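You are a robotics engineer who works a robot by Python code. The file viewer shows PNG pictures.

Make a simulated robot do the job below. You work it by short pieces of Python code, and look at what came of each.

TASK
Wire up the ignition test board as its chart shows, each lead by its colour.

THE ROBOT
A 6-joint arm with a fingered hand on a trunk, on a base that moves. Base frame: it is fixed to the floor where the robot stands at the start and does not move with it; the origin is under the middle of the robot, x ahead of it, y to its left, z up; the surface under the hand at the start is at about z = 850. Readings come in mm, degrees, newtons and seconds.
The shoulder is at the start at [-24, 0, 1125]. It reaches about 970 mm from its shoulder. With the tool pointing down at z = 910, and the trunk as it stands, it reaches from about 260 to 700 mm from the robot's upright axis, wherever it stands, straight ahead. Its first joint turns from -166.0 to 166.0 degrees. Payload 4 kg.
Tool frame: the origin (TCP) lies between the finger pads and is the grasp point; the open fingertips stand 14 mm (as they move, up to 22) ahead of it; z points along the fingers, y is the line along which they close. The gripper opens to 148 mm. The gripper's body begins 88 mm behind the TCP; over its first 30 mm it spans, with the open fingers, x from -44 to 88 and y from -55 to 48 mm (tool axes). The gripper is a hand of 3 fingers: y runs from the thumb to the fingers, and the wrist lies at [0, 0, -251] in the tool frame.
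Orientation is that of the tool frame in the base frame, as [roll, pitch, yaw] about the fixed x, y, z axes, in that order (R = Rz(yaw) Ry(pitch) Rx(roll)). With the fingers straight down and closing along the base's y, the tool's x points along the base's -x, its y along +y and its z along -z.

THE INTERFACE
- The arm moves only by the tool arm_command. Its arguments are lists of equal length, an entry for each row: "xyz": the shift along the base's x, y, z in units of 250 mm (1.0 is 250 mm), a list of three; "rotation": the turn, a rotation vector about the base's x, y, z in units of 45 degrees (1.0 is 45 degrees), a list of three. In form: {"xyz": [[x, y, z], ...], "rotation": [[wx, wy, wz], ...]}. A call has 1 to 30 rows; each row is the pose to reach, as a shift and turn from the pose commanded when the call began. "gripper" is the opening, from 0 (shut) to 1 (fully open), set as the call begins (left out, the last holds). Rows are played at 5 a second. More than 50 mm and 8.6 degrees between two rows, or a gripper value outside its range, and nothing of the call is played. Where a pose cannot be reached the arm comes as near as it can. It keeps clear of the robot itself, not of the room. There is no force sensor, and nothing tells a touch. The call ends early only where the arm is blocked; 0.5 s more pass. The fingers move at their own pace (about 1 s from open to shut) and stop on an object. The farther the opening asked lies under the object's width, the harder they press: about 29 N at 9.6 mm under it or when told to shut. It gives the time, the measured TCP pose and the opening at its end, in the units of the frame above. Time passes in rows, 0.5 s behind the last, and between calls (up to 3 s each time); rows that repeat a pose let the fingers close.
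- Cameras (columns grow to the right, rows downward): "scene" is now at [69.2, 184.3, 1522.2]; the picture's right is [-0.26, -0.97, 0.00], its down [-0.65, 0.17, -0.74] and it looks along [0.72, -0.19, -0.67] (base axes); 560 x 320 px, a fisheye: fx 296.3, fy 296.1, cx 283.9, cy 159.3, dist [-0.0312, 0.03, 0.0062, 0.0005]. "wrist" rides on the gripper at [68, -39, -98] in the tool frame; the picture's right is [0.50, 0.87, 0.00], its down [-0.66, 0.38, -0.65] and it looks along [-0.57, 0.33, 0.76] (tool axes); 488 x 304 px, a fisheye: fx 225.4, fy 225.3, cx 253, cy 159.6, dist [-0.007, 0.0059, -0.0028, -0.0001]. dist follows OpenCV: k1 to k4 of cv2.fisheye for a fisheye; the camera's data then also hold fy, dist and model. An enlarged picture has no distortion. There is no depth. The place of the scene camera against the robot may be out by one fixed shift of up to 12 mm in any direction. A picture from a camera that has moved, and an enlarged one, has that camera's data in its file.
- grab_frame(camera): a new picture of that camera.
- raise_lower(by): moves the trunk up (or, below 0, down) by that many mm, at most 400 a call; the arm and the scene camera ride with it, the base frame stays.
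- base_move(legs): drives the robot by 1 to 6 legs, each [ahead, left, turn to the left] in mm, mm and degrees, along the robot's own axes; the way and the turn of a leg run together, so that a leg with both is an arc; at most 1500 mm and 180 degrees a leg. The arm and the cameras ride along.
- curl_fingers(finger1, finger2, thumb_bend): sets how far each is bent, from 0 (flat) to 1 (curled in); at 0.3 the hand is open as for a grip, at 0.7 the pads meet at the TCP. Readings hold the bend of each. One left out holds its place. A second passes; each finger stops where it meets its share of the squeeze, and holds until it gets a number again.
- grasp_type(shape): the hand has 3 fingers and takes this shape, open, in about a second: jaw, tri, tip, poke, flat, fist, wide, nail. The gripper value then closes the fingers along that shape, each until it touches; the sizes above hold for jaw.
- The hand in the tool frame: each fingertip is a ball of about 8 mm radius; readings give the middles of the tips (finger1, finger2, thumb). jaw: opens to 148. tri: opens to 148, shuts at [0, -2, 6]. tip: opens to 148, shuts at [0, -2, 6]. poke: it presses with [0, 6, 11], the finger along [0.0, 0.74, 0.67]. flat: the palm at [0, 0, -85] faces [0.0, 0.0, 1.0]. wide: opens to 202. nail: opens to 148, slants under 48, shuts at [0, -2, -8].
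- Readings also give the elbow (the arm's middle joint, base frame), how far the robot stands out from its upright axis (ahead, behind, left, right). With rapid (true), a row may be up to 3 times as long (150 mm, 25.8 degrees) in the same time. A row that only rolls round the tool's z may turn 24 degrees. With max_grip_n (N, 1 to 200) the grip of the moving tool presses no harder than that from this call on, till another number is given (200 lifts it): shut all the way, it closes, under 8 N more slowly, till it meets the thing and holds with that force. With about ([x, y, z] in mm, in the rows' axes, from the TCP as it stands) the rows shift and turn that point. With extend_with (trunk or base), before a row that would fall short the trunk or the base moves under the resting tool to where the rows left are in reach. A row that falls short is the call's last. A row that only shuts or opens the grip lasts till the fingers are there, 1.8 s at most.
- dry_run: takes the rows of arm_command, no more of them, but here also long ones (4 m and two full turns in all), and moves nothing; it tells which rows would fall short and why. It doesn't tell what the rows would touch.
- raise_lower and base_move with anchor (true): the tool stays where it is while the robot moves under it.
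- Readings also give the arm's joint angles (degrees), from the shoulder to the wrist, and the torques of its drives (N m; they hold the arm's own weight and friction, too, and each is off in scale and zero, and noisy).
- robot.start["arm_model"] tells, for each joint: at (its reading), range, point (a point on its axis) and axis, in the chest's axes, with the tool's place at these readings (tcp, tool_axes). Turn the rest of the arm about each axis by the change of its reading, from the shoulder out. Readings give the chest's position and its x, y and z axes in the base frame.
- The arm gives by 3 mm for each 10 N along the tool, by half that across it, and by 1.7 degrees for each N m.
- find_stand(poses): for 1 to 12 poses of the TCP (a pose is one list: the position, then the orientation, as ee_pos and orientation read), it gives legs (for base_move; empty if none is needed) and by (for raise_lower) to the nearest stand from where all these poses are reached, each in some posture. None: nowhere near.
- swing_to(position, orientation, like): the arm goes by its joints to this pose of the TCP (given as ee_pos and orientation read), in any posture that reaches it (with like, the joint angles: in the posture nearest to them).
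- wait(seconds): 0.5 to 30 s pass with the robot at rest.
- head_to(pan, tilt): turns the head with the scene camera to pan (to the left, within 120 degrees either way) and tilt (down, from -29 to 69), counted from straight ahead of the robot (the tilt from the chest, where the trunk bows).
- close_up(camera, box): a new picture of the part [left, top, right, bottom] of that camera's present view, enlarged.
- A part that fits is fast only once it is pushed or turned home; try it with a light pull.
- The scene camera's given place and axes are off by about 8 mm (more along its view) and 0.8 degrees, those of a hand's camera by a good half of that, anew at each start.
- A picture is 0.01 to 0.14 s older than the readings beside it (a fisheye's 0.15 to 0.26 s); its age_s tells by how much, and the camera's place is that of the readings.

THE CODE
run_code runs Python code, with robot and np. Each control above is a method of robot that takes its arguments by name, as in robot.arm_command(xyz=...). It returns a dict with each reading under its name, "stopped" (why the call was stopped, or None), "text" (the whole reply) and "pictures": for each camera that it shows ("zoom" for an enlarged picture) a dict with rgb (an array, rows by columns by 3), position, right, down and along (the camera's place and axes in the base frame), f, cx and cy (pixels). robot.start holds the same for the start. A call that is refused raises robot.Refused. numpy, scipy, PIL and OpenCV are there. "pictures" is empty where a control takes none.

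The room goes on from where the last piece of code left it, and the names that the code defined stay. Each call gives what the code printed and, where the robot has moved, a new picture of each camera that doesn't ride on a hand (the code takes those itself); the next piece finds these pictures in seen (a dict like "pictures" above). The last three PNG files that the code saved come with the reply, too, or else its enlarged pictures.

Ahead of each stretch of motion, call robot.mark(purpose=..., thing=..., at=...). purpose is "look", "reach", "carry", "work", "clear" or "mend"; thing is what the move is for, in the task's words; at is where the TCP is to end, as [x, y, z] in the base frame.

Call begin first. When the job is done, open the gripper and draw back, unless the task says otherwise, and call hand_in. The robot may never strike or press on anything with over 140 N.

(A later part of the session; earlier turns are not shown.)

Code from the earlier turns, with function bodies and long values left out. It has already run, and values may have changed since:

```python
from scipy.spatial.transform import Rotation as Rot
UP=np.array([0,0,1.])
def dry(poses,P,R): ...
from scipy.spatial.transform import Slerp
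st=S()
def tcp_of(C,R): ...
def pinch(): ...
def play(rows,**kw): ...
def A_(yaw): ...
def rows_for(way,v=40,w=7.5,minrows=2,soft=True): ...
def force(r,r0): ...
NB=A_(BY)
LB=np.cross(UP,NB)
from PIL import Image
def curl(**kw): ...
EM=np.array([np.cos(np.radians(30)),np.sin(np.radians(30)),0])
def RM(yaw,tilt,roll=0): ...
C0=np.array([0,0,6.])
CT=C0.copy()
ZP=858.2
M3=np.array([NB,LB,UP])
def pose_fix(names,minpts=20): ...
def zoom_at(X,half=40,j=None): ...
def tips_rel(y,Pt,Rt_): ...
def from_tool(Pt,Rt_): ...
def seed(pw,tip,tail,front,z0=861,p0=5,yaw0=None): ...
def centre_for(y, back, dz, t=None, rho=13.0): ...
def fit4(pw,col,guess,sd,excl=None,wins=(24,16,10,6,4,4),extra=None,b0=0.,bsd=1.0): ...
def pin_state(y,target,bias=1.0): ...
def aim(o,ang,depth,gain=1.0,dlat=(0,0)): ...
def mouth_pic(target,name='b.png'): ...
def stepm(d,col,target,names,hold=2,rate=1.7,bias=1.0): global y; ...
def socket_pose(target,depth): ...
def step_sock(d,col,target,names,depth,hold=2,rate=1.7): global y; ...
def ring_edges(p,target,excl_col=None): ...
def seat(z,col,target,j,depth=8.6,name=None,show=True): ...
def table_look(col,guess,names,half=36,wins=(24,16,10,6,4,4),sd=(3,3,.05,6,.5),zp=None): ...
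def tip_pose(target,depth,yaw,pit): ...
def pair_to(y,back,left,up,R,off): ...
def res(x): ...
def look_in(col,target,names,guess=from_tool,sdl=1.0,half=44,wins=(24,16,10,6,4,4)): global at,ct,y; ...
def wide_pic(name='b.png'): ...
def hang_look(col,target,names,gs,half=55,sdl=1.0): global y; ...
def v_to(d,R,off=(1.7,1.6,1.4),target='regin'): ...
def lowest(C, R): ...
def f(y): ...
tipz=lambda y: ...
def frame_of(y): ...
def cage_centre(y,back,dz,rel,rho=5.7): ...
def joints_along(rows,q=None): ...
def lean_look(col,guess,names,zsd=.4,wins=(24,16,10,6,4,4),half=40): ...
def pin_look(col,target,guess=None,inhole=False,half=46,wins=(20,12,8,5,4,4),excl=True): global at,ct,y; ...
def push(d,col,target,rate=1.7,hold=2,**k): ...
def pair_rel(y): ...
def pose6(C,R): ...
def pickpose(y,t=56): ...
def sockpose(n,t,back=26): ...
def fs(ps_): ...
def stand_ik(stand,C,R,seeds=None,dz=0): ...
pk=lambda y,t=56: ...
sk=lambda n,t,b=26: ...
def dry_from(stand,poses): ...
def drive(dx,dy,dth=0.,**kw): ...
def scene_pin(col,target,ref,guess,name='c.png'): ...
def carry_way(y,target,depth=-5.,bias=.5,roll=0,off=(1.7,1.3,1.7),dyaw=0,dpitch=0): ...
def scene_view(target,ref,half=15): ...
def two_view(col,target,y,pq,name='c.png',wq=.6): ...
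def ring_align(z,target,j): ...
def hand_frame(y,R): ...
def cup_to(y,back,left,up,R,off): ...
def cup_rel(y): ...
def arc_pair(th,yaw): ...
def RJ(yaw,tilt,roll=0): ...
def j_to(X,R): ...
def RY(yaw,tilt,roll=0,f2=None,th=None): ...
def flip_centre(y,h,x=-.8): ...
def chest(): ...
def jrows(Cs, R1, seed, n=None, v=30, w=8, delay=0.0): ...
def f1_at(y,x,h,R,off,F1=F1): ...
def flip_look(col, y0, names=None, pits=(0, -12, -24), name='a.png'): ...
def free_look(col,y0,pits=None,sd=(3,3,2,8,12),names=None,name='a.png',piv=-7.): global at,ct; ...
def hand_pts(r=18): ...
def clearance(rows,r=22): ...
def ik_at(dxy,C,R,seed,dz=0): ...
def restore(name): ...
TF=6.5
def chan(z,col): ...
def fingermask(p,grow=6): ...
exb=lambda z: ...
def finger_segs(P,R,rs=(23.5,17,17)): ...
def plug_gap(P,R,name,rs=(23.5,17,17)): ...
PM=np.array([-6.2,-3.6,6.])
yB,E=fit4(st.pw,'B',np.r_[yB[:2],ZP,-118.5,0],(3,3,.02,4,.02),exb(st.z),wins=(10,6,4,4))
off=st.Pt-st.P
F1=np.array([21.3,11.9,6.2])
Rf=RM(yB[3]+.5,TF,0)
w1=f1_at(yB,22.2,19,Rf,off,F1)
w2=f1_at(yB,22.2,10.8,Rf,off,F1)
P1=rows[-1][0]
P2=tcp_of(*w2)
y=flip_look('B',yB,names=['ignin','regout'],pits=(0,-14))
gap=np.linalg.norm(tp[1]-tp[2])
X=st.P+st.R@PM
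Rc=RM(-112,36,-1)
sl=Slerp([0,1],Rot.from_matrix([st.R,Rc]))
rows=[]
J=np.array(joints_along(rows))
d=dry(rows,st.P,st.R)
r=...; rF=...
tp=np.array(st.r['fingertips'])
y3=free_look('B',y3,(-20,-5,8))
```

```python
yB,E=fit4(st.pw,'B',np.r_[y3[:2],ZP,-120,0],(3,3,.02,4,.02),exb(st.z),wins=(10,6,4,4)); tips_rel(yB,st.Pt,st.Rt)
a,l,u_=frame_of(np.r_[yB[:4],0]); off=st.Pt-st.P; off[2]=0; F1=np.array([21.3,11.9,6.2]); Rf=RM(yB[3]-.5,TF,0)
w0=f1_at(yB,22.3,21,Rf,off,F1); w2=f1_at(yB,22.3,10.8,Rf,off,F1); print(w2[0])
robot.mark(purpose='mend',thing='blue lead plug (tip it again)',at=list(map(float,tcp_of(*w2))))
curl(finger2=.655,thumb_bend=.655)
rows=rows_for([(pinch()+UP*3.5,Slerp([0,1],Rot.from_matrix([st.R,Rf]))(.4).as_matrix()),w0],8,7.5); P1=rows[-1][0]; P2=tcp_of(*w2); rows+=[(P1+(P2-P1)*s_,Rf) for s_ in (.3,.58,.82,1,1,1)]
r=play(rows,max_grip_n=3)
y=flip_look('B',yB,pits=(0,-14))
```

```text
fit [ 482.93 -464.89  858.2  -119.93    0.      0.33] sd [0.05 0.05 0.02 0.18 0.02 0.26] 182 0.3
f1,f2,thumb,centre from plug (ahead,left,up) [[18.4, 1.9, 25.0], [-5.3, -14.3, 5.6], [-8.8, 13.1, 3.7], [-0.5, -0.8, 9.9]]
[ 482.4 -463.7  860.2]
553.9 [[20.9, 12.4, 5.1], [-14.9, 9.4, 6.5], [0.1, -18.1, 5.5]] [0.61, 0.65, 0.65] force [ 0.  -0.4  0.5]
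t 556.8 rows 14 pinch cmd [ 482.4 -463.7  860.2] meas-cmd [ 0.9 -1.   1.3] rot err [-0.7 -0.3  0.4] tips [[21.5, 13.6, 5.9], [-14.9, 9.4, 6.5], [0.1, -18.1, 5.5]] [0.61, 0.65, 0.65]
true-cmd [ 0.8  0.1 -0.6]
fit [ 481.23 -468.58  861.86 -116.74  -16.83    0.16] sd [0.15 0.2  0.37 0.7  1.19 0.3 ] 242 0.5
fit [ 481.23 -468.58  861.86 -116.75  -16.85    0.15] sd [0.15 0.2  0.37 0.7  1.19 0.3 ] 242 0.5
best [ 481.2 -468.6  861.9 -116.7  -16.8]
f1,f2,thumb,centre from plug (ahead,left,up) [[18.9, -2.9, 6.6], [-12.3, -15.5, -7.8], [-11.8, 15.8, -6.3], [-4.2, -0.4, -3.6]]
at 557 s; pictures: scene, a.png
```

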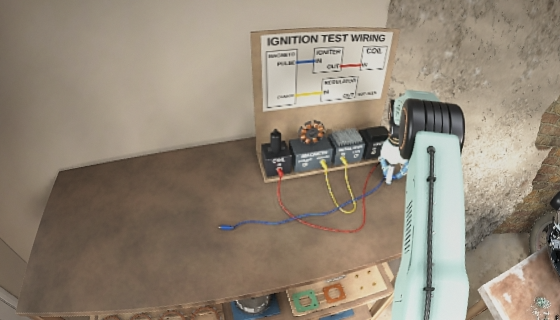

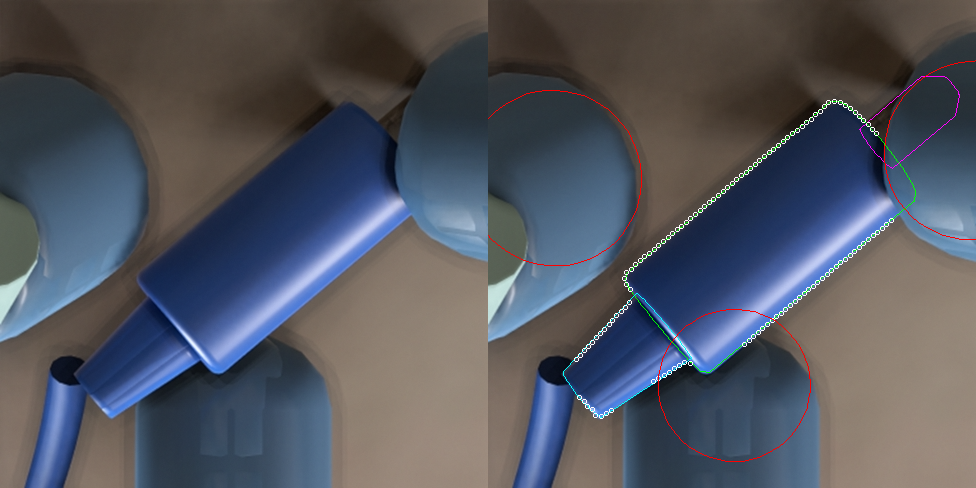

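```python
rF=st.r
curl(finger1=.627)
st.r=robot.wait(seconds=.5); print(st.r['fingertips'])
y=flip_look('B',np.r_[y[:2]-2*A_(y[3])[:2],ZP,y[3],0],pits=(-16,0))
```

```text
558.5 [[21.4, 11.8, 5.9], [-14.1, 9.1, 6.0], [0.4, -15.9, 6.1]] [0.62, 0.65, 0.65] force [-0.1 -1.4  1.3]
[[19.1, 12.4, 5.9], [-14.1, 9.1, 6.0], [-0.4, -17.0, 6.9]]
true-cmd [ 0.5  0.1 -1.1]
fit [ 484.27 -464.38  862.16 -115.55  -15.93    0.09] sd [0.19 0.27 0.48 0.58 1.01 0.3 ] 239 0.41
fit [ 484.27 -464.37  862.16 -115.54  -15.91    0.1 ] sd [0.19 0.28 0.49 0.59 1.02 0.31] 239 0.41
best [ 484.3 -464.4  862.2 -115.5  -15.9]
f1,f2,thumb,centre from plug (ahead,left,up) [[21.6, -4.4, 5.9], [-7.3, -15.7, -6.3], [-5.9, 13.7, -6.7], [0.8, -1.5, -2.9]]
at 559 s; pictures: scene, a.png
```

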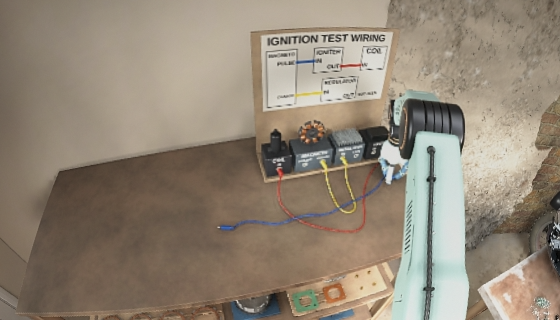

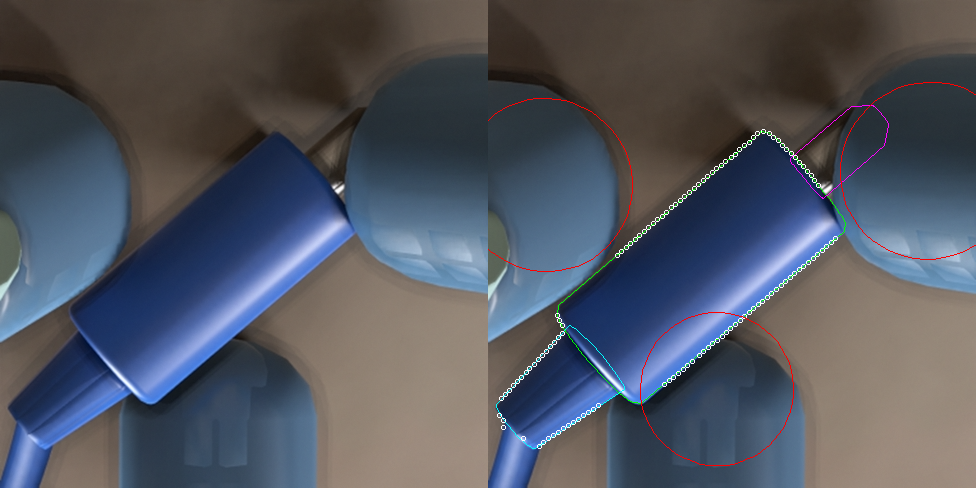

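```python
r=play([(st.P+UP*3,st.R),(st.P+UP*7,st.R),(st.P+UP*8.5,st.R)],max_grip_n=4)
curl(finger1=.612); st.r=robot.wait(seconds=.5); print(st.r['fingertips']); rF=st.r
y=flip_look('B',np.r_[y[:2],ZP,y[3]-2,0],pits=(0,))
yB,E=fit4(st.pw,'B',np.r_[y[:2],ZP,y[3],0],(3,3,.02,4,.02),exb(st.z),wins=(10,6,4,4)); tips_rel(yB,st.Pt,st.Rt)
```

```text
t 560.1 rows 3 pinch cmd [ 482.4 -463.7  868.7] meas-cmd [ 0.6  0.  -0.5] rot err [-0.5 -0.5  0.5] tips [[20.1, 12.6, 5.9], [-15.5, 9.8, 6.0], [0.3, -18.0, 6.0]] [0.62, 0.65, 0.64]
561.0 [[20.9, 12.4, 5.8], [-15.5, 9.8, 6.0], [0.3, -18.0, 6.0]] [0.61, 0.65, 0.64] force [-0.5 -1.9  4.3]
[[20.9, 12.4, 5.8], [-15.5, 9.8, 6.0], [0.3, -18.0, 6.0]]
true-cmd [-0.2  0.4 -1.8]
fit [ 486.15 -463.26  858.65 -119.76   -2.06    0.5 ] sd [0.17 0.29 0.52 1.14 1.95 0.39] 146 0.19
best [ 486.2 -463.3  858.6 -119.8   -2.1]
f1,f2,thumb,centre from plug (ahead,left,up) [[25.6, -3.8, 12.3], [-6.9, -19.5, 6.9], [-7.0, 12.4, 7.2], [1.6, -3.3, 8.3]]
fit [ 486.03 -462.99  858.2  -118.64   -0.      0.78] sd [0.05 0.05 0.02 0.24 0.02 0.29] 148 0.12
f1,f2,thumb,centre from plug (ahead,left,up) [[26.1, -4.0, 11.8], [-6.8, -19.2, 7.5], [-6.3, 12.8, 7.9], [2.0, -3.1, 8.7]]
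at 562 s; pictures: scene, a.png
```

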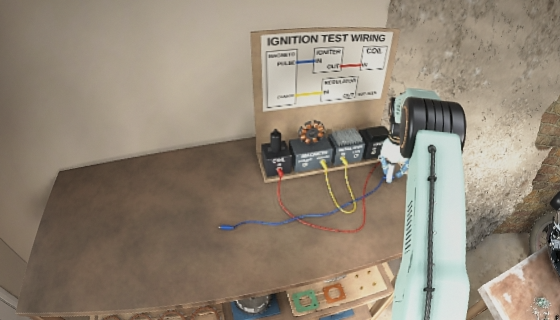

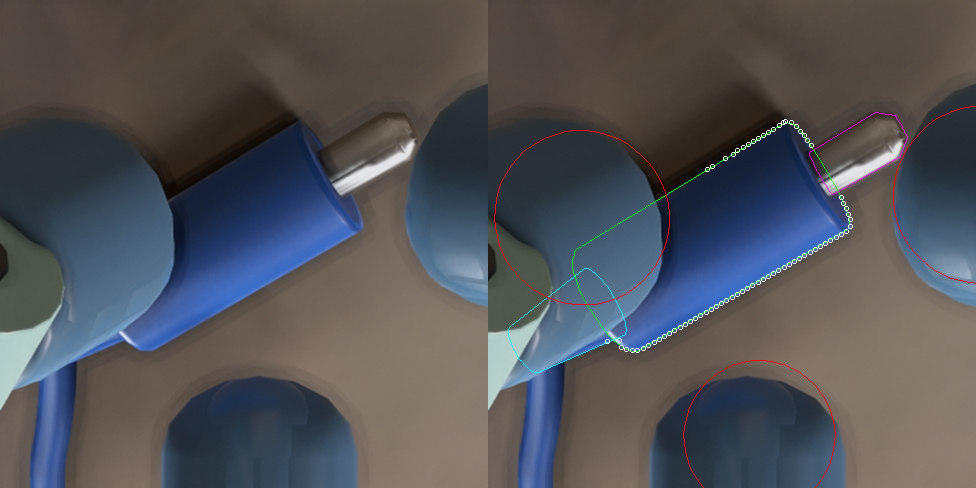

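```python
a,l,u_=frame_of(np.r_[yB[:4],0]); off=st.Pt-st.P; off[2]=0; F1=np.array([21.1,12.2,6.0]); Rf=RM(yB[3]+.5,TF,0); yT=yB.copy(); yT[:3]+=l*.7
w1=f1_at(yT,22.2,19,Rf,off,F1); w2=f1_at(yT,22.2,11.1,Rf,off,F1); print(w2[0])
P1=tcp_of(*w1); P2=tcp_of(*w2); rows=[((st.P+P1)/2,Rf),(P1,Rf)]+[(P1+(P2-P1)*s_,Rf) for s_ in (.2,.5,.78,1,1,1)]
r=play(rows); print(force(r,rF))
y=flip_look('B',yB,pits=(0,-14))
```

```text
[ 487.6 -461.9  860.3]
t 563.2 rows 8 pinch cmd [ 487.6 -461.9  860.3] meas-cmd [-0.3  0.1  1.5] rot err [-0.4 -0.2  0.3] tips [[20.9, 12.4, 5.8], [-15.5, 9.8, 6.0], [0.3, -18.0, 6.0]] [0.61, 0.65, 0.64]
[-0.1 -0.4 -2.6]
true-cmd [ 0.4  0.2 -1.1]
fit [ 486.79 -463.39  862.2  -114.94  -16.28   -0.  ] sd [0.17 0.22 0.38 0.63 1.06 0.25] 239 0.25
fit [ 486.79 -463.4   862.21 -114.94  -16.29   -0.01] sd [0.17 0.22 0.38 0.63 1.05 0.25] 239 0.25
best [ 486.8 -463.4  862.2 -114.9  -16.3]
f1,f2,thumb,centre from plug (ahead,left,up) [[21.3, -1.0, 6.3], [-9.5, -15.3, -7.0], [-8.3, 16.7, -6.5], [-1.0, 0.5, -3.4]]
at 563 s; pictures: scene, a.png
```

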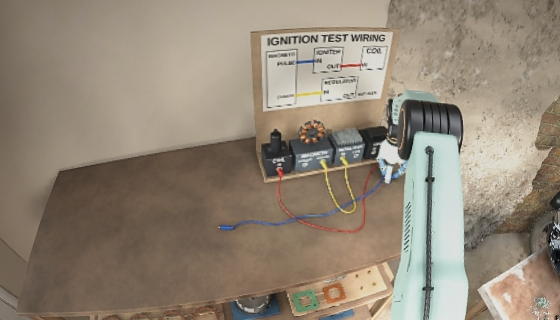

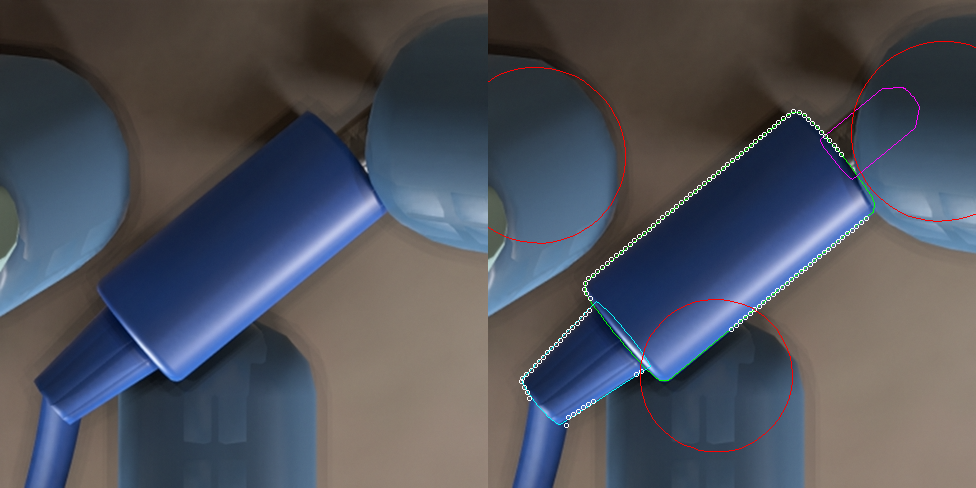

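```python
curl(finger2=.677,thumb_bend=.673)
tp=np.array(st.r['fingertips']); gap=np.linalg.norm(tp[1]-tp[2]); print('gap',gap)
X=st.P+st.R@PM; Rc=RM(-112,37,-1); sl=Slerp([0,1],Rot.from_matrix([st.R,Rc])); rows=[]
for s_ in (.08,.24,.44,.64,.82,.95,1,1):
    R=sl(s_).as_matrix(); rows.append((X+UP*(min(1,s_*1.5)*4.5)-R@PM,R))
d=dry(rows,st.P,st.R); print(d['text'].split('\n')[0],clearance(rows,15),joints_along(rows)[-1])
if gap<26.6 and 'every row' in d['text'] and min(clearance(rows,15))>8:
    r=play(rows,max_grip_n=1); rF=st.r
    tp=np.array(st.r['fingertips']); print('gap',np.linalg.norm(tp[1]-tp[2]))
    y3=free_look('B',np.r_[(X+UP*12+8*A_(-112)),-112,10],(12,0,-12))
else: y1=flip_look('B',y,pits=(-14,))
```

```text
564.5 [[20.7, 13.5, 5.5], [-11.7, 8.6, 5.4], [0.4, -13.1, 6.9]] [0.61, 0.66, 0.68] force [-0.7 -0.2 -2. ]
gap 24.890761338295782
every row is in reach [21, 19, 16, 14, 12, 11, 10, 10] [35, 54, 0, 73, -44, 49, 168, 0.0]
t 566.4 rows 8 pinch cmd [ 488.8 -461.   868.3] meas-cmd [-0.4 -0.5 -0. ] rot err [-0.2  0.   0.7] tips [[20.7, 13.5, 5.5], [-11.4, 8.5, 6.5], [0.1, -14.2, 6.7]] [0.61, 0.66, 0.68]
gap 25.447593206431133
true-cmd [ 1.5 -0.1 -0.2]
fit [ 489.57 -462.54  870.2  -110.22    6.48   -0.25] sd [0.32 0.06 0.44 0.93 1.49 0.39] 174 0.17
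fit [ 489.54 -462.55  870.16 -110.17    6.57   -0.23] sd [0.32 0.06 0.43 1.01 1.62 0.37] 172 0.16
fit [ 489.5  -462.55  870.11 -110.2     6.51   -0.2 ] sd [0.31 0.06 0.43 1.01 1.62 0.36] 172 0.17
best [ 489.6 -462.5  870.2 -110.2    6.5]
f1,f2,thumb,centre from plug (ahead,left,up) [[19.5, -1.1, 11.1], [-6.2, -12.7, -5.0], [-6.9, 12.7, -6.3], [-1.4, 0.3, -1.9]]
rel tilt 30.7
at 566 s; pictures: scene, a.png
```

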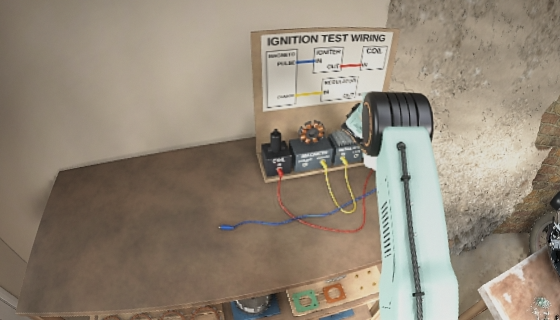

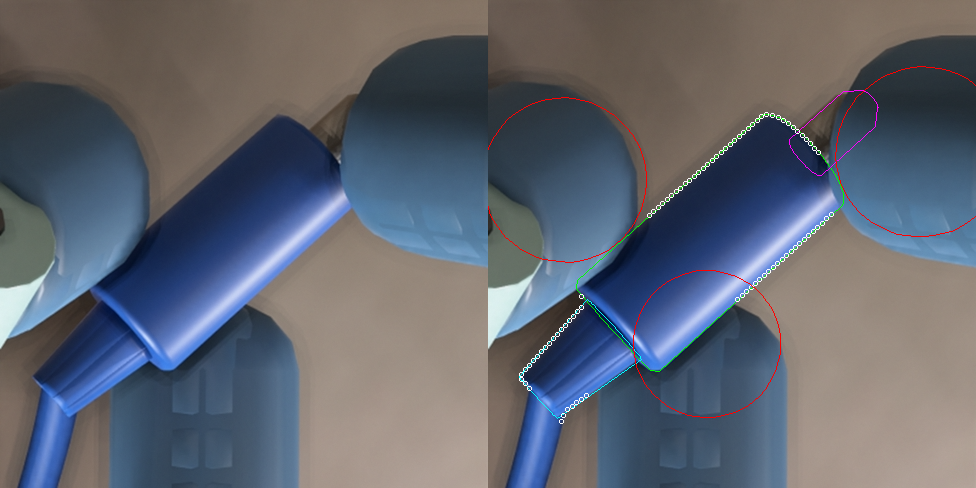

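```python
curl(thumb_bend=.669)
st.r=robot.wait(seconds=.5); print(st.r['fingertips']); tp=np.array(st.r['fingertips']); print('gap',np.linalg.norm(tp[1]-tp[2]))
y3=free_look('B',y3,(-15,-5,6))
```

```text
567.6 [[20.7, 13.5, 5.5], [-12.8, 8.5, 7.7], [-0.2, -17.3, 6.5]] [0.61, 0.66, 0.66] force [-0.  -0.4 -0.2]
[[20.7, 13.5, 5.5], [-12.0, 7.9, 6.8], [-0.4, -17.0, 6.2]]
gap 27.47598951812291
true-cmd [ 1.6 -0.   0. ]
fit [ 490.61 -462.42  859.52 -117.71    2.6     0.02] sd [0.35 0.06 0.51 1.06 1.84 0.27] 183 0.25
fit [ 490.61 -462.42  859.52 -117.69    2.63    0.02] sd [0.35 0.06 0.51 1.06 1.83 0.27] 183 0.25
no plug seen
best [ 490.6 -462.4  859.5 -117.7    2.6]
f1,f2,thumb,centre from plug (ahead,left,up) [[19.7, 0.5, 23.3], [-3.7, -13.9, 4.7], [-9.1, 13.0, 3.5], [-0.3, -0.6, 8.9]]
rel tilt 34.4
at 569 s; pictures: scene, a.png
```

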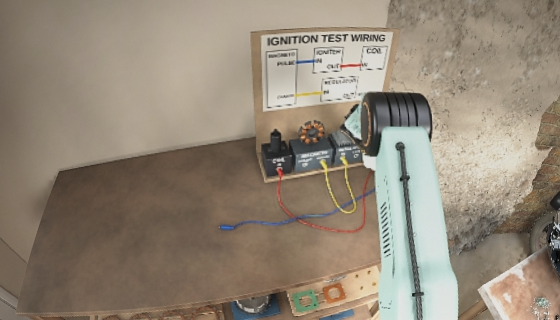

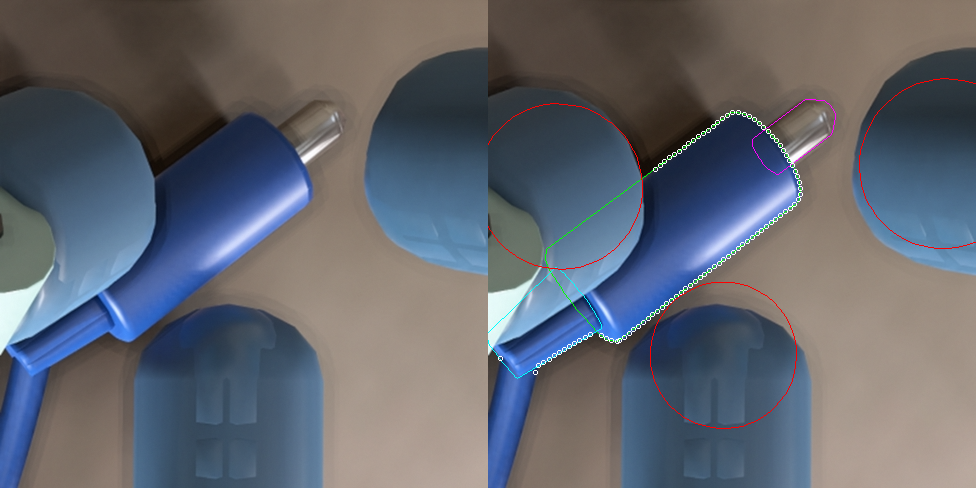

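```python
yB,E=fit4(st.pw,'B',np.r_[y3[:2],ZP,-119,0],(3,3,.02,4,.02),exb(st.z),wins=(10,6,4,4)); tips_rel(yB,st.Pt,st.Rt)
a,l,u_=frame_of(np.r_[yB[:4],0]); off=st.Pt-st.P; off[2]=0; F1=np.array([21.1,12.2,6.0]); Rf=RM(yB[3]+.5,TF,0)
w0=f1_at(yB,22.3,20,Rf,off,F1)
robot.mark(purpose='mend',thing='blue lead plug (tip it again)',at=list(map(float,tcp_of(*w0)-UP*9)))
curl(finger2=.655,thumb_bend=.655)
rows=rows_for([(pinch()+UP*3,Slerp([0,1],Rot.from_matrix([st.R,Rf]))(.4).as_matrix()),w0],8,7.5)
r=play(rows+[rows[-1]],max_grip_n=4); rF=st.r
y=flip_look('B',yB,pits=(0,))
yB,E=fit4(st.pw,'B',np.r_[y[:2],ZP,yB[3],0],(3,3,.02,4,.02),exb(st.z),wins=(10,6,4,4)); tips_rel(yB,st.Pt,st.Rt)
```

```text
fit [ 489.75 -462.53  858.2  -119.24    0.      0.99] sd [0.05 0.05 0.02 0.19 0.02 0.27] 182 0.34
f1,f2,thumb,centre from plug (ahead,left,up) [[18.1, 1.7, 25.5], [-4.0, -13.3, 5.8], [-10.1, 13.4, 4.4], [-1.2, 0.1, 10.2]]
569.5 [[20.7, 13.5, 5.5], [-12.9, 7.7, 7.0], [-0.4, -17.0, 6.2]] [0.61, 0.66, 0.65] force [ 0.4 -0.2 -0.7]
t 571.4 rows 9 pinch cmd [ 489.  -460.3  869.2] meas-cmd [ 1.  -0.7 -1.1] rot err [-0.4 -0.1  0.3] tips [[20.7, 13.5, 5.5], [-15.1, 9.1, 6.5], [-0.4, -17.0, 6.2]] [0.61, 0.65, 0.65]
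true-cmd [ 0.6  0.5 -1.3]
fit [ 489.51 -463.11  858.37 -121.53   -4.58    0.19] sd [0.41 0.51 1.04 1.71 2.83 0.52] 181 0.51
best [ 489.5 -463.1  858.4 -121.5   -4.6]
f1,f2,thumb,centre from plug (ahead,left,up) [[20.6, -1.5, 14.6], [-10.9, -17.3, 7.1], [-12.9, 12.6, 7.4], [-3.5, -1.4, 9.3]]
fit [ 489.58 -462.77  858.2  -118.88   -0.      0.22] sd [0.11 0.19 0.02 0.23 0.02 0.24] 178 0.47
f1,f2,thumb,centre from plug (ahead,left,up) [[22.0, -2.4, 13.1], [-10.8, -16.7, 8.2], [-11.4, 13.3, 8.6], [-2.5, -1.2, 9.7]]
at 571 s; pictures: scene, a.png
```

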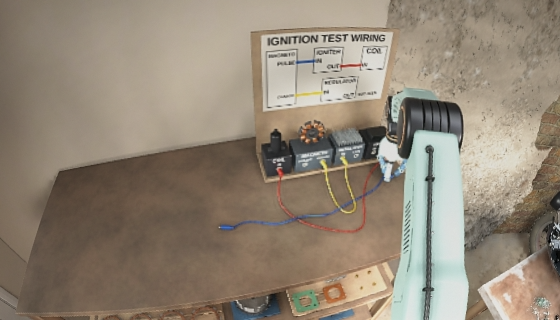

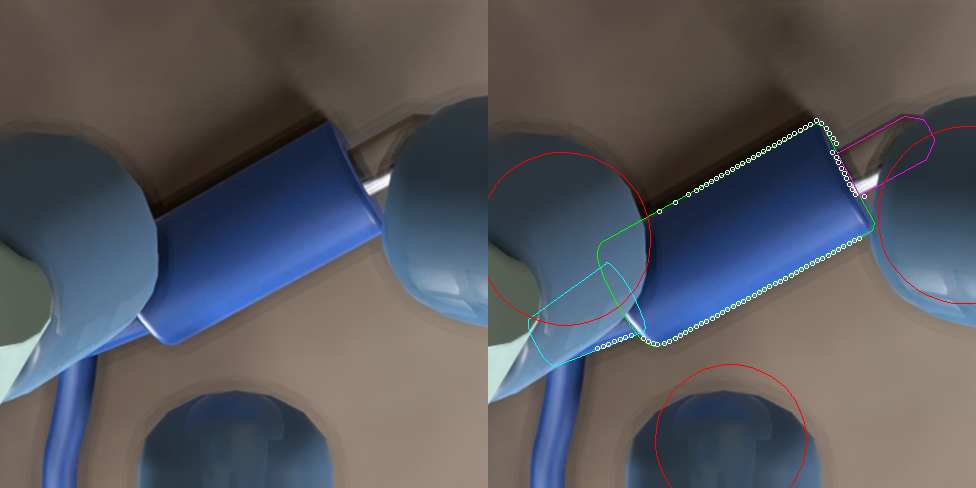

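```python
wide_pic('b.png')
sc=robot.grab_frame(camera='scene')['pictures']['scene']; Image.fromarray(sc['rgb']).resize((1120,640),Image.BICUBIC).save('c.png')
print(st.r['fingertips'],st.r['bend'],st.r['joint angles'],st.P,C0)
```

```text
[[20.7, 13.5, 5.5], [-15.1, 9.1, 6.5], [-0.4, -17.0, 6.2]] [0.61, 0.65, 0.65] [45.5, 55.8, 0.0, 60.6, -1.2, 56.1, 134.3] [ 489.3 -459.7  875.2] [0. 0. 6.]
at 571 s; pictures: b.png, c.png
```

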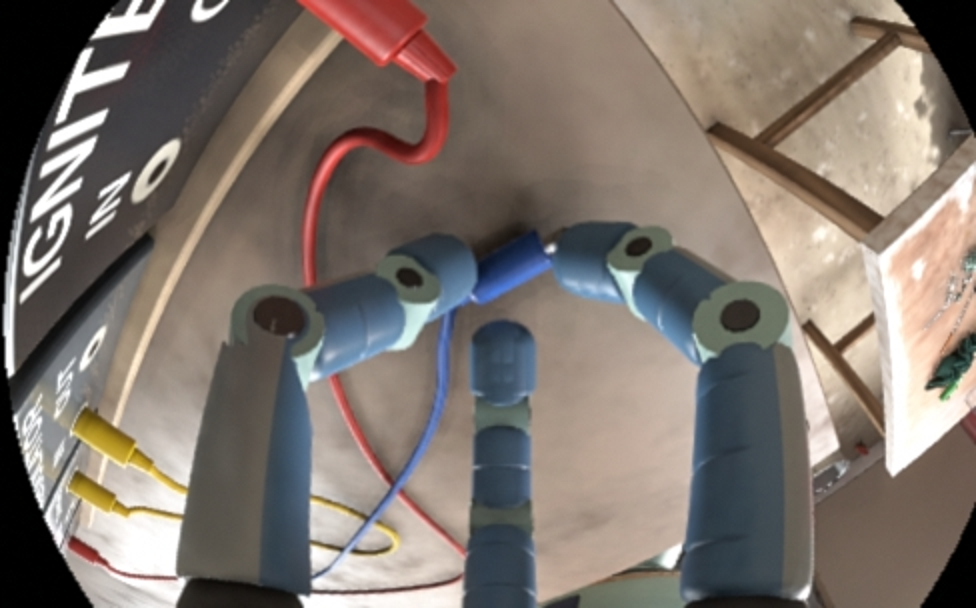

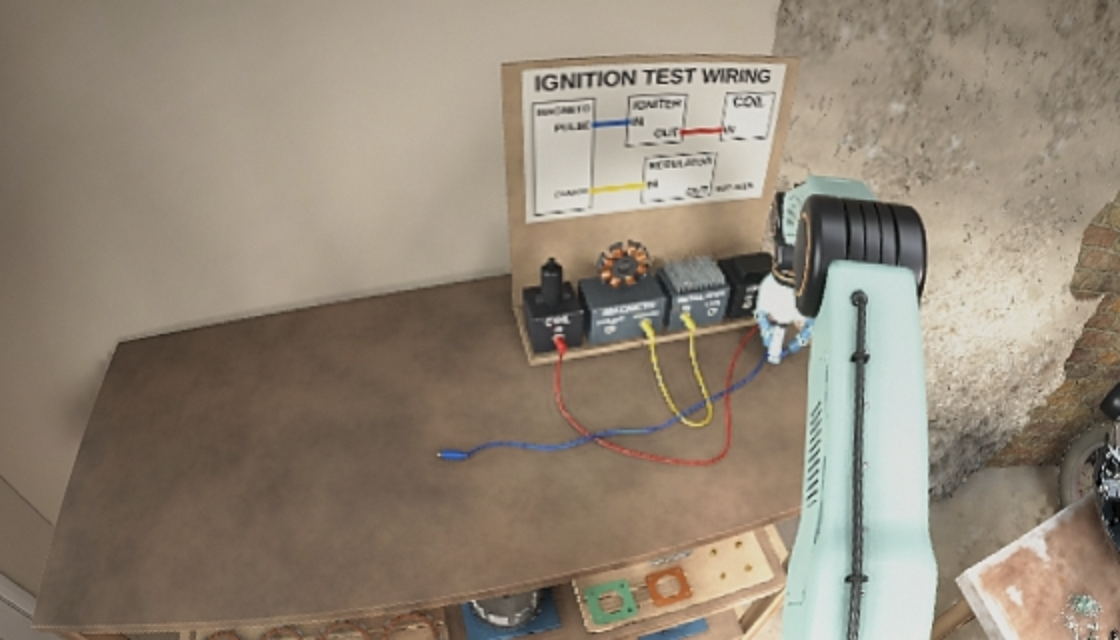

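```python
yB2,d=table_look('B',yB,None)
print(Rf, st.R)
print(EM,CT,F1,M3,NB,LB)
```

```text
true-cmd [ 0.6  0.5 -1.3] meas-cmd [ 1.2 -0.3 -1.1]
fit [ 489.39 -463.06  858.2  -121.56   -4.55    0.6 ] sd [0.06 0.11 0.05 1.5  2.46 0.28] 197 0.55
f1,f2,thumb,centre from plug (ahead,left,up) [[20.6, -1.3, 14.8], [-11.0, -17.2, 7.3], [-13.0, 12.7, 7.6], [-3.6, -1.3, 9.5]]
[[ 0.  -1.  -0.1]
 [-1.  -0.  -0.1]
 [ 0.1  0.1 -1. ]] [[ 0.  -1.  -0.1]
 [-1.  -0.  -0.1]
 [ 0.1  0.1 -1. ]]
[0.9 0.5 0. ] [0. 0. 6.] [21.1 12.2  6. ] [[ 1.  -0.3  0. ]
 [ 0.3  1.  -0. ]
 [ 0.   0.   1. ]] [ 1.  -0.3  0. ] [ 0.3  1.  -0. ]
at 571 s; pictures: a.png
```

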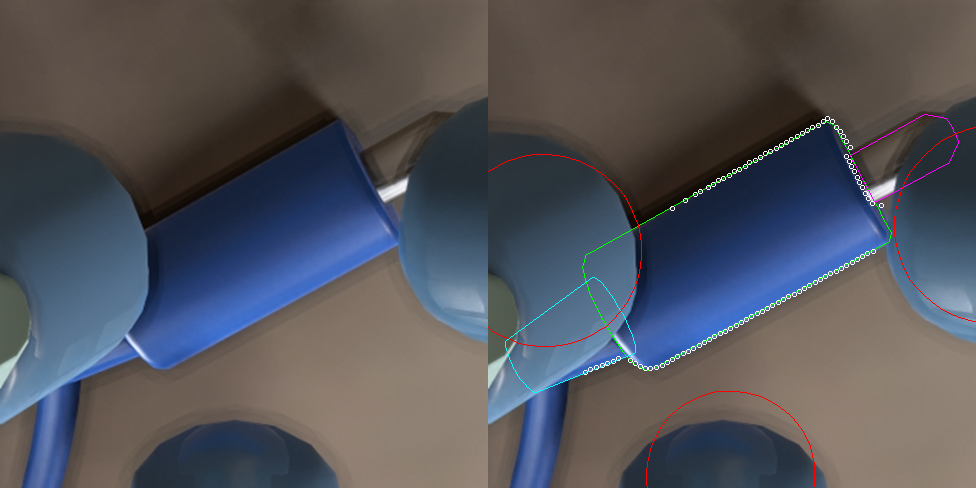

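```python
a,l,u_=frame_of(np.r_[yB[:4],0]); off=st.Pt-st.P; off[2]=0; F1=[21.1,12.2,6]
yT=yB.copy(); yT[:3]+=0.7*l
w1=f1_at(yT,22.2,19,Rf,off,np.array(F1)); w2=f1_at(yT,22.2,11.1,Rf,off,np.array(F1))
print(pinch(),w1[0],w2[0])
robot.mark(purpose="mend",thing="blue lead's plug",at=[float(v) for v in tcp_of(*w2)])
rows=[(tcp_of(w1[0]+(w2[0]-w1[0])*s,Rf),Rf) for s in (0.1,.45,.75,.95,1,1,1)]
r=play(rows); print(force(r,rF))
y=flip_look('B',yB,pits=(0,-14))
```

```text
[ 489.  -460.3  869.2] [ 490.4 -461.6  868.2] [ 490.4 -461.6  860.3]
t 573.3 rows 7 pinch cmd [ 490.4 -461.6  860.3] meas-cmd [ 0.4  0.1 -0.2] rot err [-0.4 -0.1  0.3] tips [[20.7, 13.5, 5.5], [-14.4, 7.9, 6.3], [0.3, -18.2, 5.8]] [0.61, 0.65, 0.64]
[ 0.6  0.1 -2.2]
true-cmd [ 1.3 -0.1 -0.6]
fit [ 489.79 -463.07  863.06 -118.86  -17.23    0.14] sd [0.19 0.24 0.44 0.74 1.12 0.33] 229 0.35
fit [ 489.8  -463.07  863.07 -118.87  -17.24    0.13] sd [0.19 0.24 0.43 0.73 1.12 0.32] 229 0.35
best [ 489.8 -463.1  863.1 -118.9  -17.2]
f1,f2,thumb,centre from plug (ahead,left,up) [[21.7, 0.1, 6.7], [-8.1, -12.9, -7.5], [-9.0, 17.0, -7.0], [-0.6, 1.2, -3.7]]
at 574 s; pictures: scene, a.png
```

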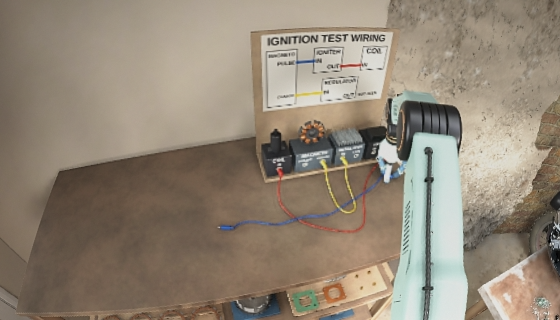

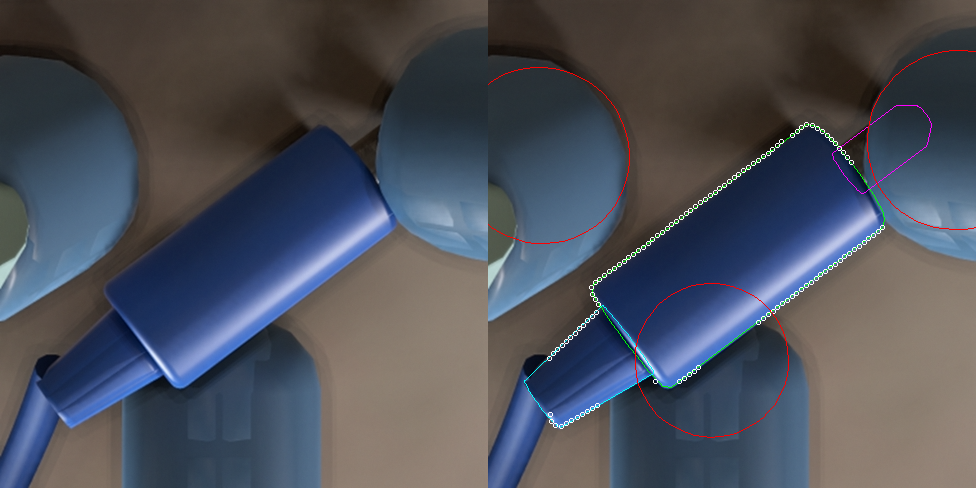

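```python
yF=y.copy()
gap=lambda:round(float(np.linalg.norm(np.subtract(*np.array(st.r['fingertips'])[1:]))),1)
curl(finger2=.682,thumb_bend=.684); print('gap',gap())
y=free_look('B',yF,pits=(-17,-24),piv=12.)
```

```text
575.3 [[21.0, 12.7, 5.6], [-12.9, 7.0, 5.8], [-0.2, -15.0, 6.5]] [0.61, 0.66, 0.66] force [ 0.3 -0.3 -1.8]
gap 25.4
true-cmd [ 0.9 -0.  -0.7]
fit [ 490.28 -463.24  862.83 -120.14  -14.23   -0.06] sd [0.19 0.25 0.44 0.76 1.21 0.27] 203 0.3
fit [ 490.29 -463.26  862.86 -120.14  -14.22   -0.08] sd [0.2  0.26 0.46 0.77 1.22 0.28] 203 0.3
best [ 490.3 -463.2  862.8 -120.1  -14.2]
f1,f2,thumb,centre from plug (ahead,left,up) [[22.0, 0.4, 5.6], [-7.6, -12.6, -6.0], [-8.1, 12.8, -6.7], [-0.7, 0.2, -3.5]]
rel tilt 20.9
at 575 s; pictures: scene, a.png
```

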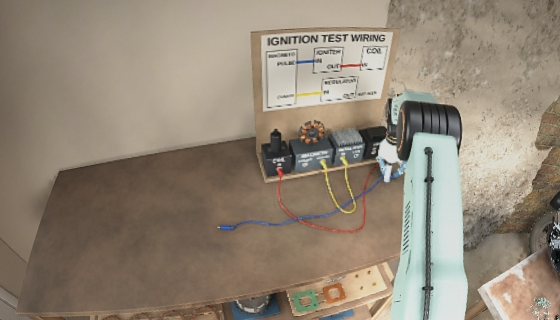

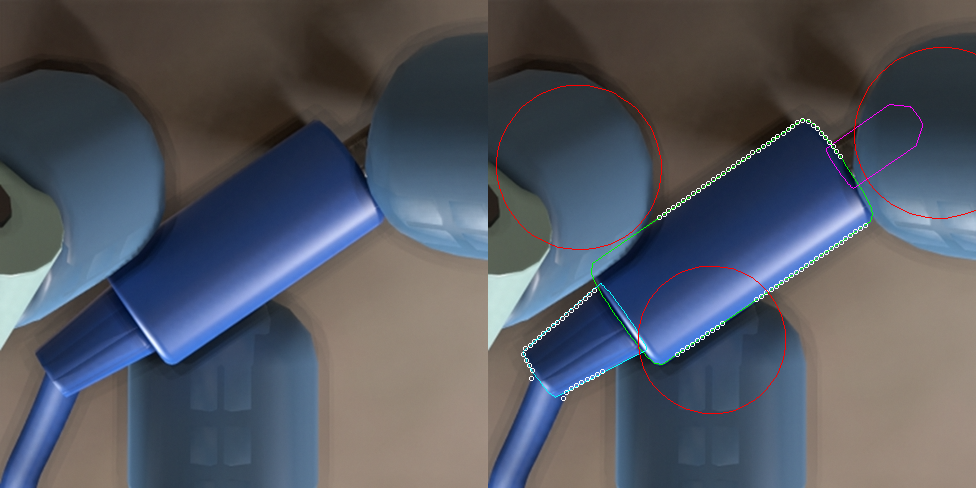

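```python
PM=np.array([-6.2,-3.6,6]); X0=st.P+st.R@PM
yawf=np.degrees(np.arctan2(*(Rf@EM)[[1,0]])); print(yawf)
def tilt_rows(T,dX,n=8,yaw1=None,hold=2):
    R1=RM(yaw1 if yaw1 is not None else yawf,T); sl=Slerp([0,1],Rot.from_matrix([st.R,R1])); X0=st.P+st.R@PM; out=[]
    for s in (1-np.cos(np.pi*np.arange(1,n+1)/n))/2:
        R=sl(s).as_matrix(); X=X0+np.array(dX)*np.array([s,s,min(1,s*1.5)]); out.append((X-R@PM,R))
    return out+[out[-1]]*hold
rows=tilt_rows(36,-15*NB+4.5*UP)
print(clearance(rows)); print([lowest(P+R@CT,R) for P,R in rows[::3]]); print(joints_along(rows)[-1])
print(plug_gap(*rows[-1],'ignout'))
```

```text
-118.7423723293135
[20, 21, 21, 22, 22, 22, 23, 21, 21, 21]
[[97.0, 141.6, 29.6, 255.5], [84.2, 126.1, 25.5, 231.3], [65.2, 102.2, 18.1, 192.8], [63.4, 99.8, 17.3, 189.0]]
[35, 54, 0, 72, -41, 52, 172, 0.0]
[58.9, 82.0, 51.8]
at 575 s; pictures: none, as the robot has not moved
```

```python
rows=tilt_rows(36,-10*NB+4.0*UP,yaw1=-114.5)
print(clearance(rows),joints_along(rows)[-1])
robot.mark(purpose="mend",thing="blue lead's plug",at=[float(v) for v in rows[-1][0]])
r=play(rows); print('gap',gap(),force(r,rF))
y=free_look('B',from_tool(st.P+M3.T@np.array([.9,0,-.7]),st.R),pits=(12,0,-15,-30),piv=-7.)
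```

```text
[20, 20, 19, 19, 19, 19, 19, 19, 19, 19] [35, 53, 0, 74, -43, 49, 170, 0.0]
t 577.4 rows 10 pinch cmd [ 481.8 -457.7  867.7] meas-cmd [ 0.4 -1.4 -0.1] rot err [-0.4  0.   0.6] tips [[20.8, 12.8, 5.8], [-13.0, 6.6, 7.0], [0.8, -15.3, 7.8]] [0.61, 0.66, 0.67]
gap 25.9 [-0.8 -0.1 -0.9]
true-cmd [ 0.8 -0.8 -0.1]
fit [ 481.54 -459.85  868.68 -113.83    7.4     0.08] sd [0.25 0.06 0.36 1.01 1.7  0.27] 180 0.29
fit [ 481.52 -459.84  868.64 -114.02    7.1     0.1 ] sd [0.25 0.06 0.37 1.04 1.75 0.28] 179 0.27
fit [ 481.51 -459.84  868.62 -114.03    7.07    0.12] sd [0.26 0.06 0.38 1.03 1.74 0.3 ] 179 0.27
fit [ 481.5  -459.84  868.62 -114.01    7.1     0.12] sd [0.26 0.06 0.38 1.01 1.7  0.3 ] 180 0.28
best [ 481.5 -459.8  868.6 -114.     7.1]
f1,f2,thumb,centre from plug (ahead,left,up) [[19.8, -0.2, 11.2], [-7.8, -11.9, -5.6], [-6.7, 14.0, -5.8], [-1.4, 0.4, -0.8]]
rel tilt 29.2
at 577 s; pictures: scene, a.png
```

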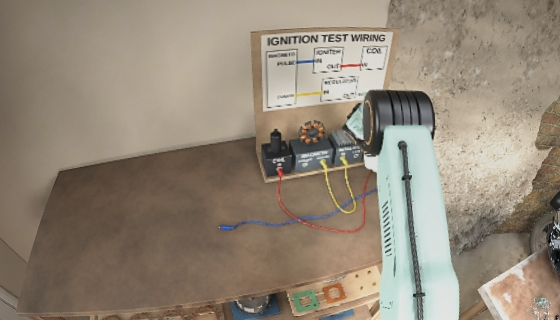

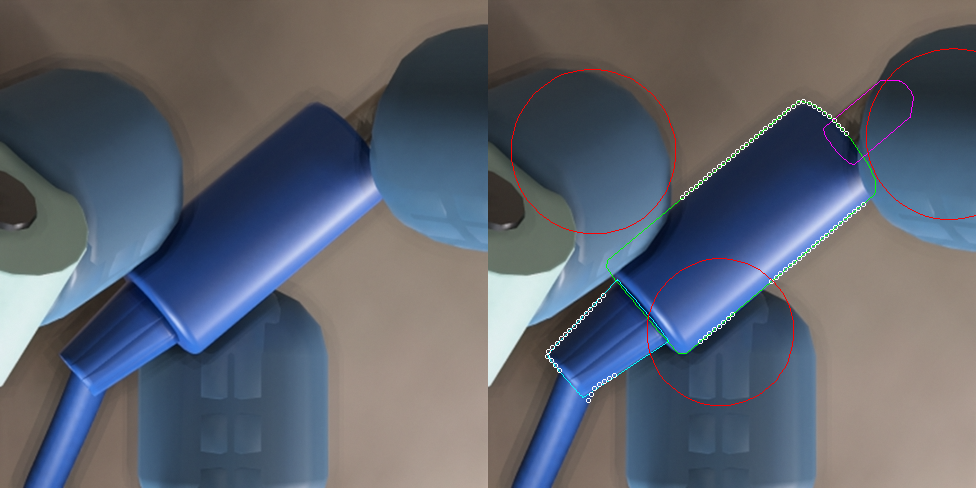

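```python
curl(thumb_bend=.677); print('gap',gap())
y=free_look('B',y,pits=(5,-10,-25),piv=-7.)
```

```text
578.4 [[20.8, 12.8, 5.8], [-11.4, 7.0, 7.3], [0.1, -13.6, 6.8]] [0.61, 0.67, 0.67] force [-0.8  0.8 -0.3]
gap 23.6
true-cmd [ 0.8 -0.9 -0.2]
fit [ 482.58 -460.45  870.49 -108.47    8.17    0.01] sd [0.27 0.05 0.4  0.85 1.38 0.25] 173 0.33
fit [ 482.57 -460.45  870.48 -108.5     8.12    0.01] sd [0.27 0.06 0.4  0.86 1.39 0.25] 173 0.33
fit [ 482.57 -460.45  870.48 -108.5     8.11    0.01] sd [0.27 0.06 0.4  0.86 1.39 0.25] 173 0.33
best [ 482.6 -460.5  870.5 -108.5    8.2]
f1,f2,thumb,centre from plug (ahead,left,up) [[19.4, -3.1, 9.0], [-7.9, -12.0, -6.7], [-6.3, 11.5, -6.7], [-1.8, -0.7, -2.7]]
rel tilt 28.0
at 578 s; pictures: scene, a.png
```

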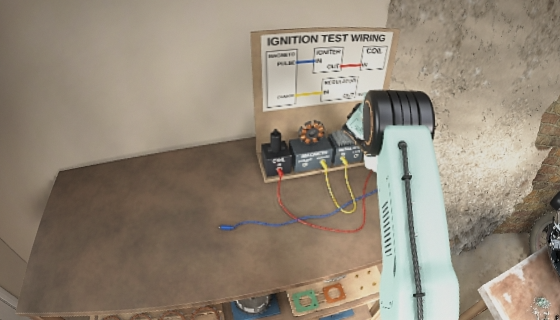

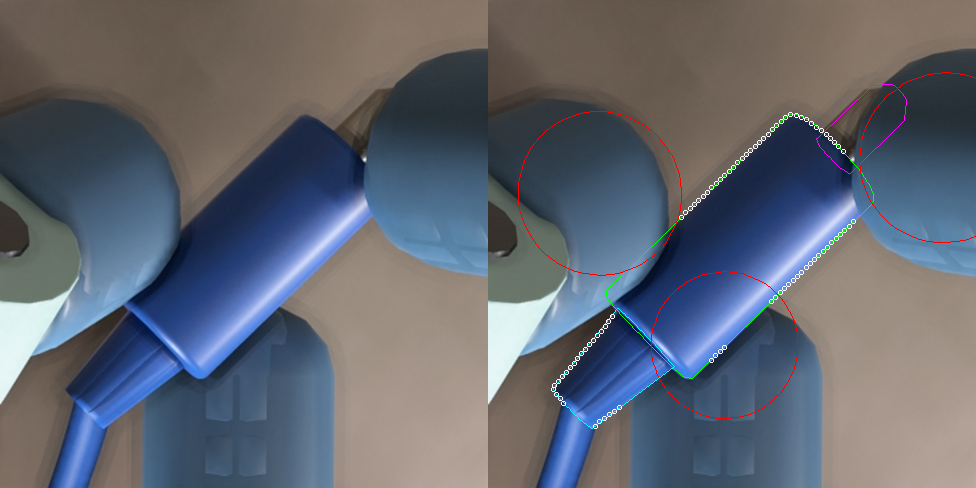

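```python
curl(thumb_bend=.667); print('gap',gap())
y=free_look('B',y,pits=(5,-10,-25),piv=-7.)
```

```text
579.3 [[20.8, 12.8, 5.8], [-11.3, 5.0, 5.7], [-0.1, -16.9, 5.9]] [0.61, 0.68, 0.65] force [-0.6  0.7 -0.2]
gap 24.6
true-cmd [ 0.8 -0.9 -0.2]
fit [ 485.06 -460.58  869.09 -109.87    5.38   -0.01] sd [0.2  0.05 0.31 0.81 1.39 0.24] 204 0.21
fit [ 485.04 -460.58  869.06 -109.9     5.32    0.01] sd [0.2  0.05 0.31 0.82 1.41 0.24] 204 0.22
fit [ 485.03 -460.58  869.05 -109.92    5.29    0.01] sd [0.2  0.05 0.31 0.82 1.41 0.24] 204 0.22
best [ 485.1 -460.6  869.1 -109.9    5.4]
f1,f2,thumb,centre from plug (ahead,left,up) [[19.9, -5.1, 11.3], [-7.9, -12.7, -4.9], [-7.3, 11.9, -5.9], [-0.8, -3.1, -1.5]]
rel tilt 30.8
at 579 s; pictures: scene, a.png
```

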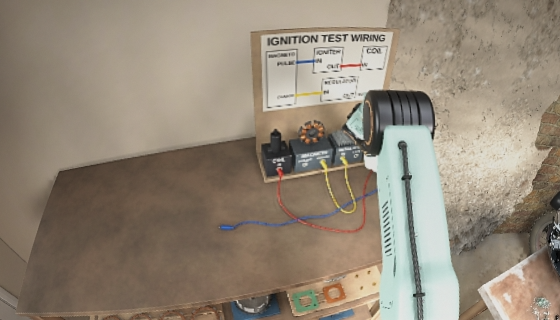

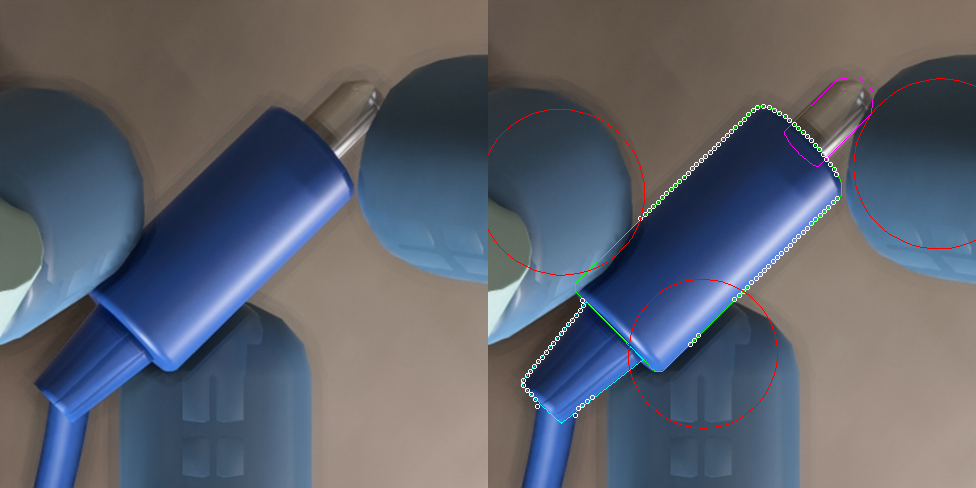

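```python
curl(thumb_bend=.661); print('gap',gap())
y=free_look('B',y,pits=(5,-10,-25),piv=-7.)
```

```text
580.2 [[20.8, 12.8, 5.8], [-11.1, 7.1, 7.2], [-0.2, -15.4, 6.1]] [0.61, 0.67, 0.67] force [-0.5  0.9 -0.7]
gap 25.0
true-cmd [ 0.8 -0.9 -0.2]
fit [ 483.05 -461.53  868.98 -107.65    0.97   -0.15] sd [0.25 0.05 0.37 0.93 1.53 0.32] 185 0.17
fit [ 483.06 -461.52  868.98 -108.12    0.2    -0.15] sd [0.32 0.04 0.48 1.02 1.65 0.35] 182 0.16
fit [ 483.06 -461.52  868.98 -108.12    0.2    -0.16] sd [0.33 0.04 0.49 1.06 1.72 0.36] 182 0.15
best [ 483.1 -461.5  869.  -107.7    1. ]
f1,f2,thumb,centre from plug (ahead,left,up) [[17.3, -4.2, 12.9], [-7.8, -12.7, -5.8], [-7.3, 12.3, -6.0], [-2.4, -1.5, -1.4]]
rel tilt 35.1
at 580 s; pictures: scene, a.png
```

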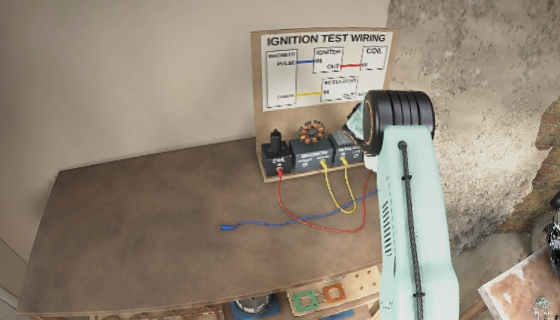

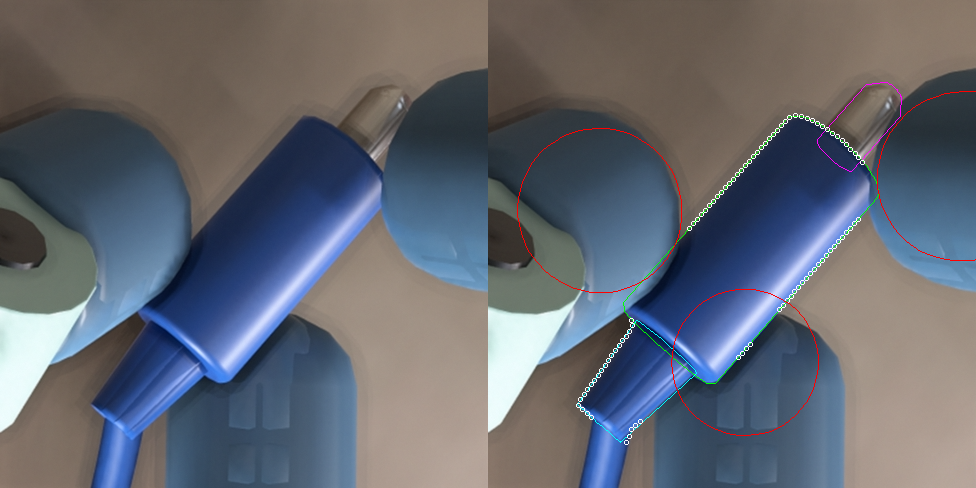

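```python
curl(thumb_bend=.657); print('gap',gap())
y=free_look('B',y,pits=(0,-12,-25),piv=-7.)
```

```text
581.5 [[21.8, 12.4, 6.3], [-10.0, 5.6, 5.7], [0.3, -19.4, 6.5]] [0.61, 0.68, 0.65] force [-0.8  0.6 -0.4]
gap 27.1
true-cmd [ 0.8 -0.9 -0.2]
fit [ 485.31 -461.16  867.64 -111.37   -3.66   -0.12] sd [0.22 0.04 0.34 0.97 1.62 0.3 ] 209 0.24
fit [ 485.3  -461.16  867.63 -111.49   -3.86   -0.11] sd [0.21 0.04 0.33 1.02 1.7  0.29] 209 0.23
fit [ 485.29 -461.16  867.61 -111.48   -3.85   -0.09] sd [0.21 0.04 0.33 1.02 1.7  0.28] 209 0.23
best [ 485.3 -461.2  867.6 -111.5   -3.9]
f1,f2,thumb,centre from plug (ahead,left,up) [[18.3, -4.2, 15.8], [-6.1, -13.2, -3.7], [-7.3, 13.6, -6.6], [-1.1, -3.6, -0.1]]
rel tilt 40.1
at 582 s; pictures: scene, a.png
```

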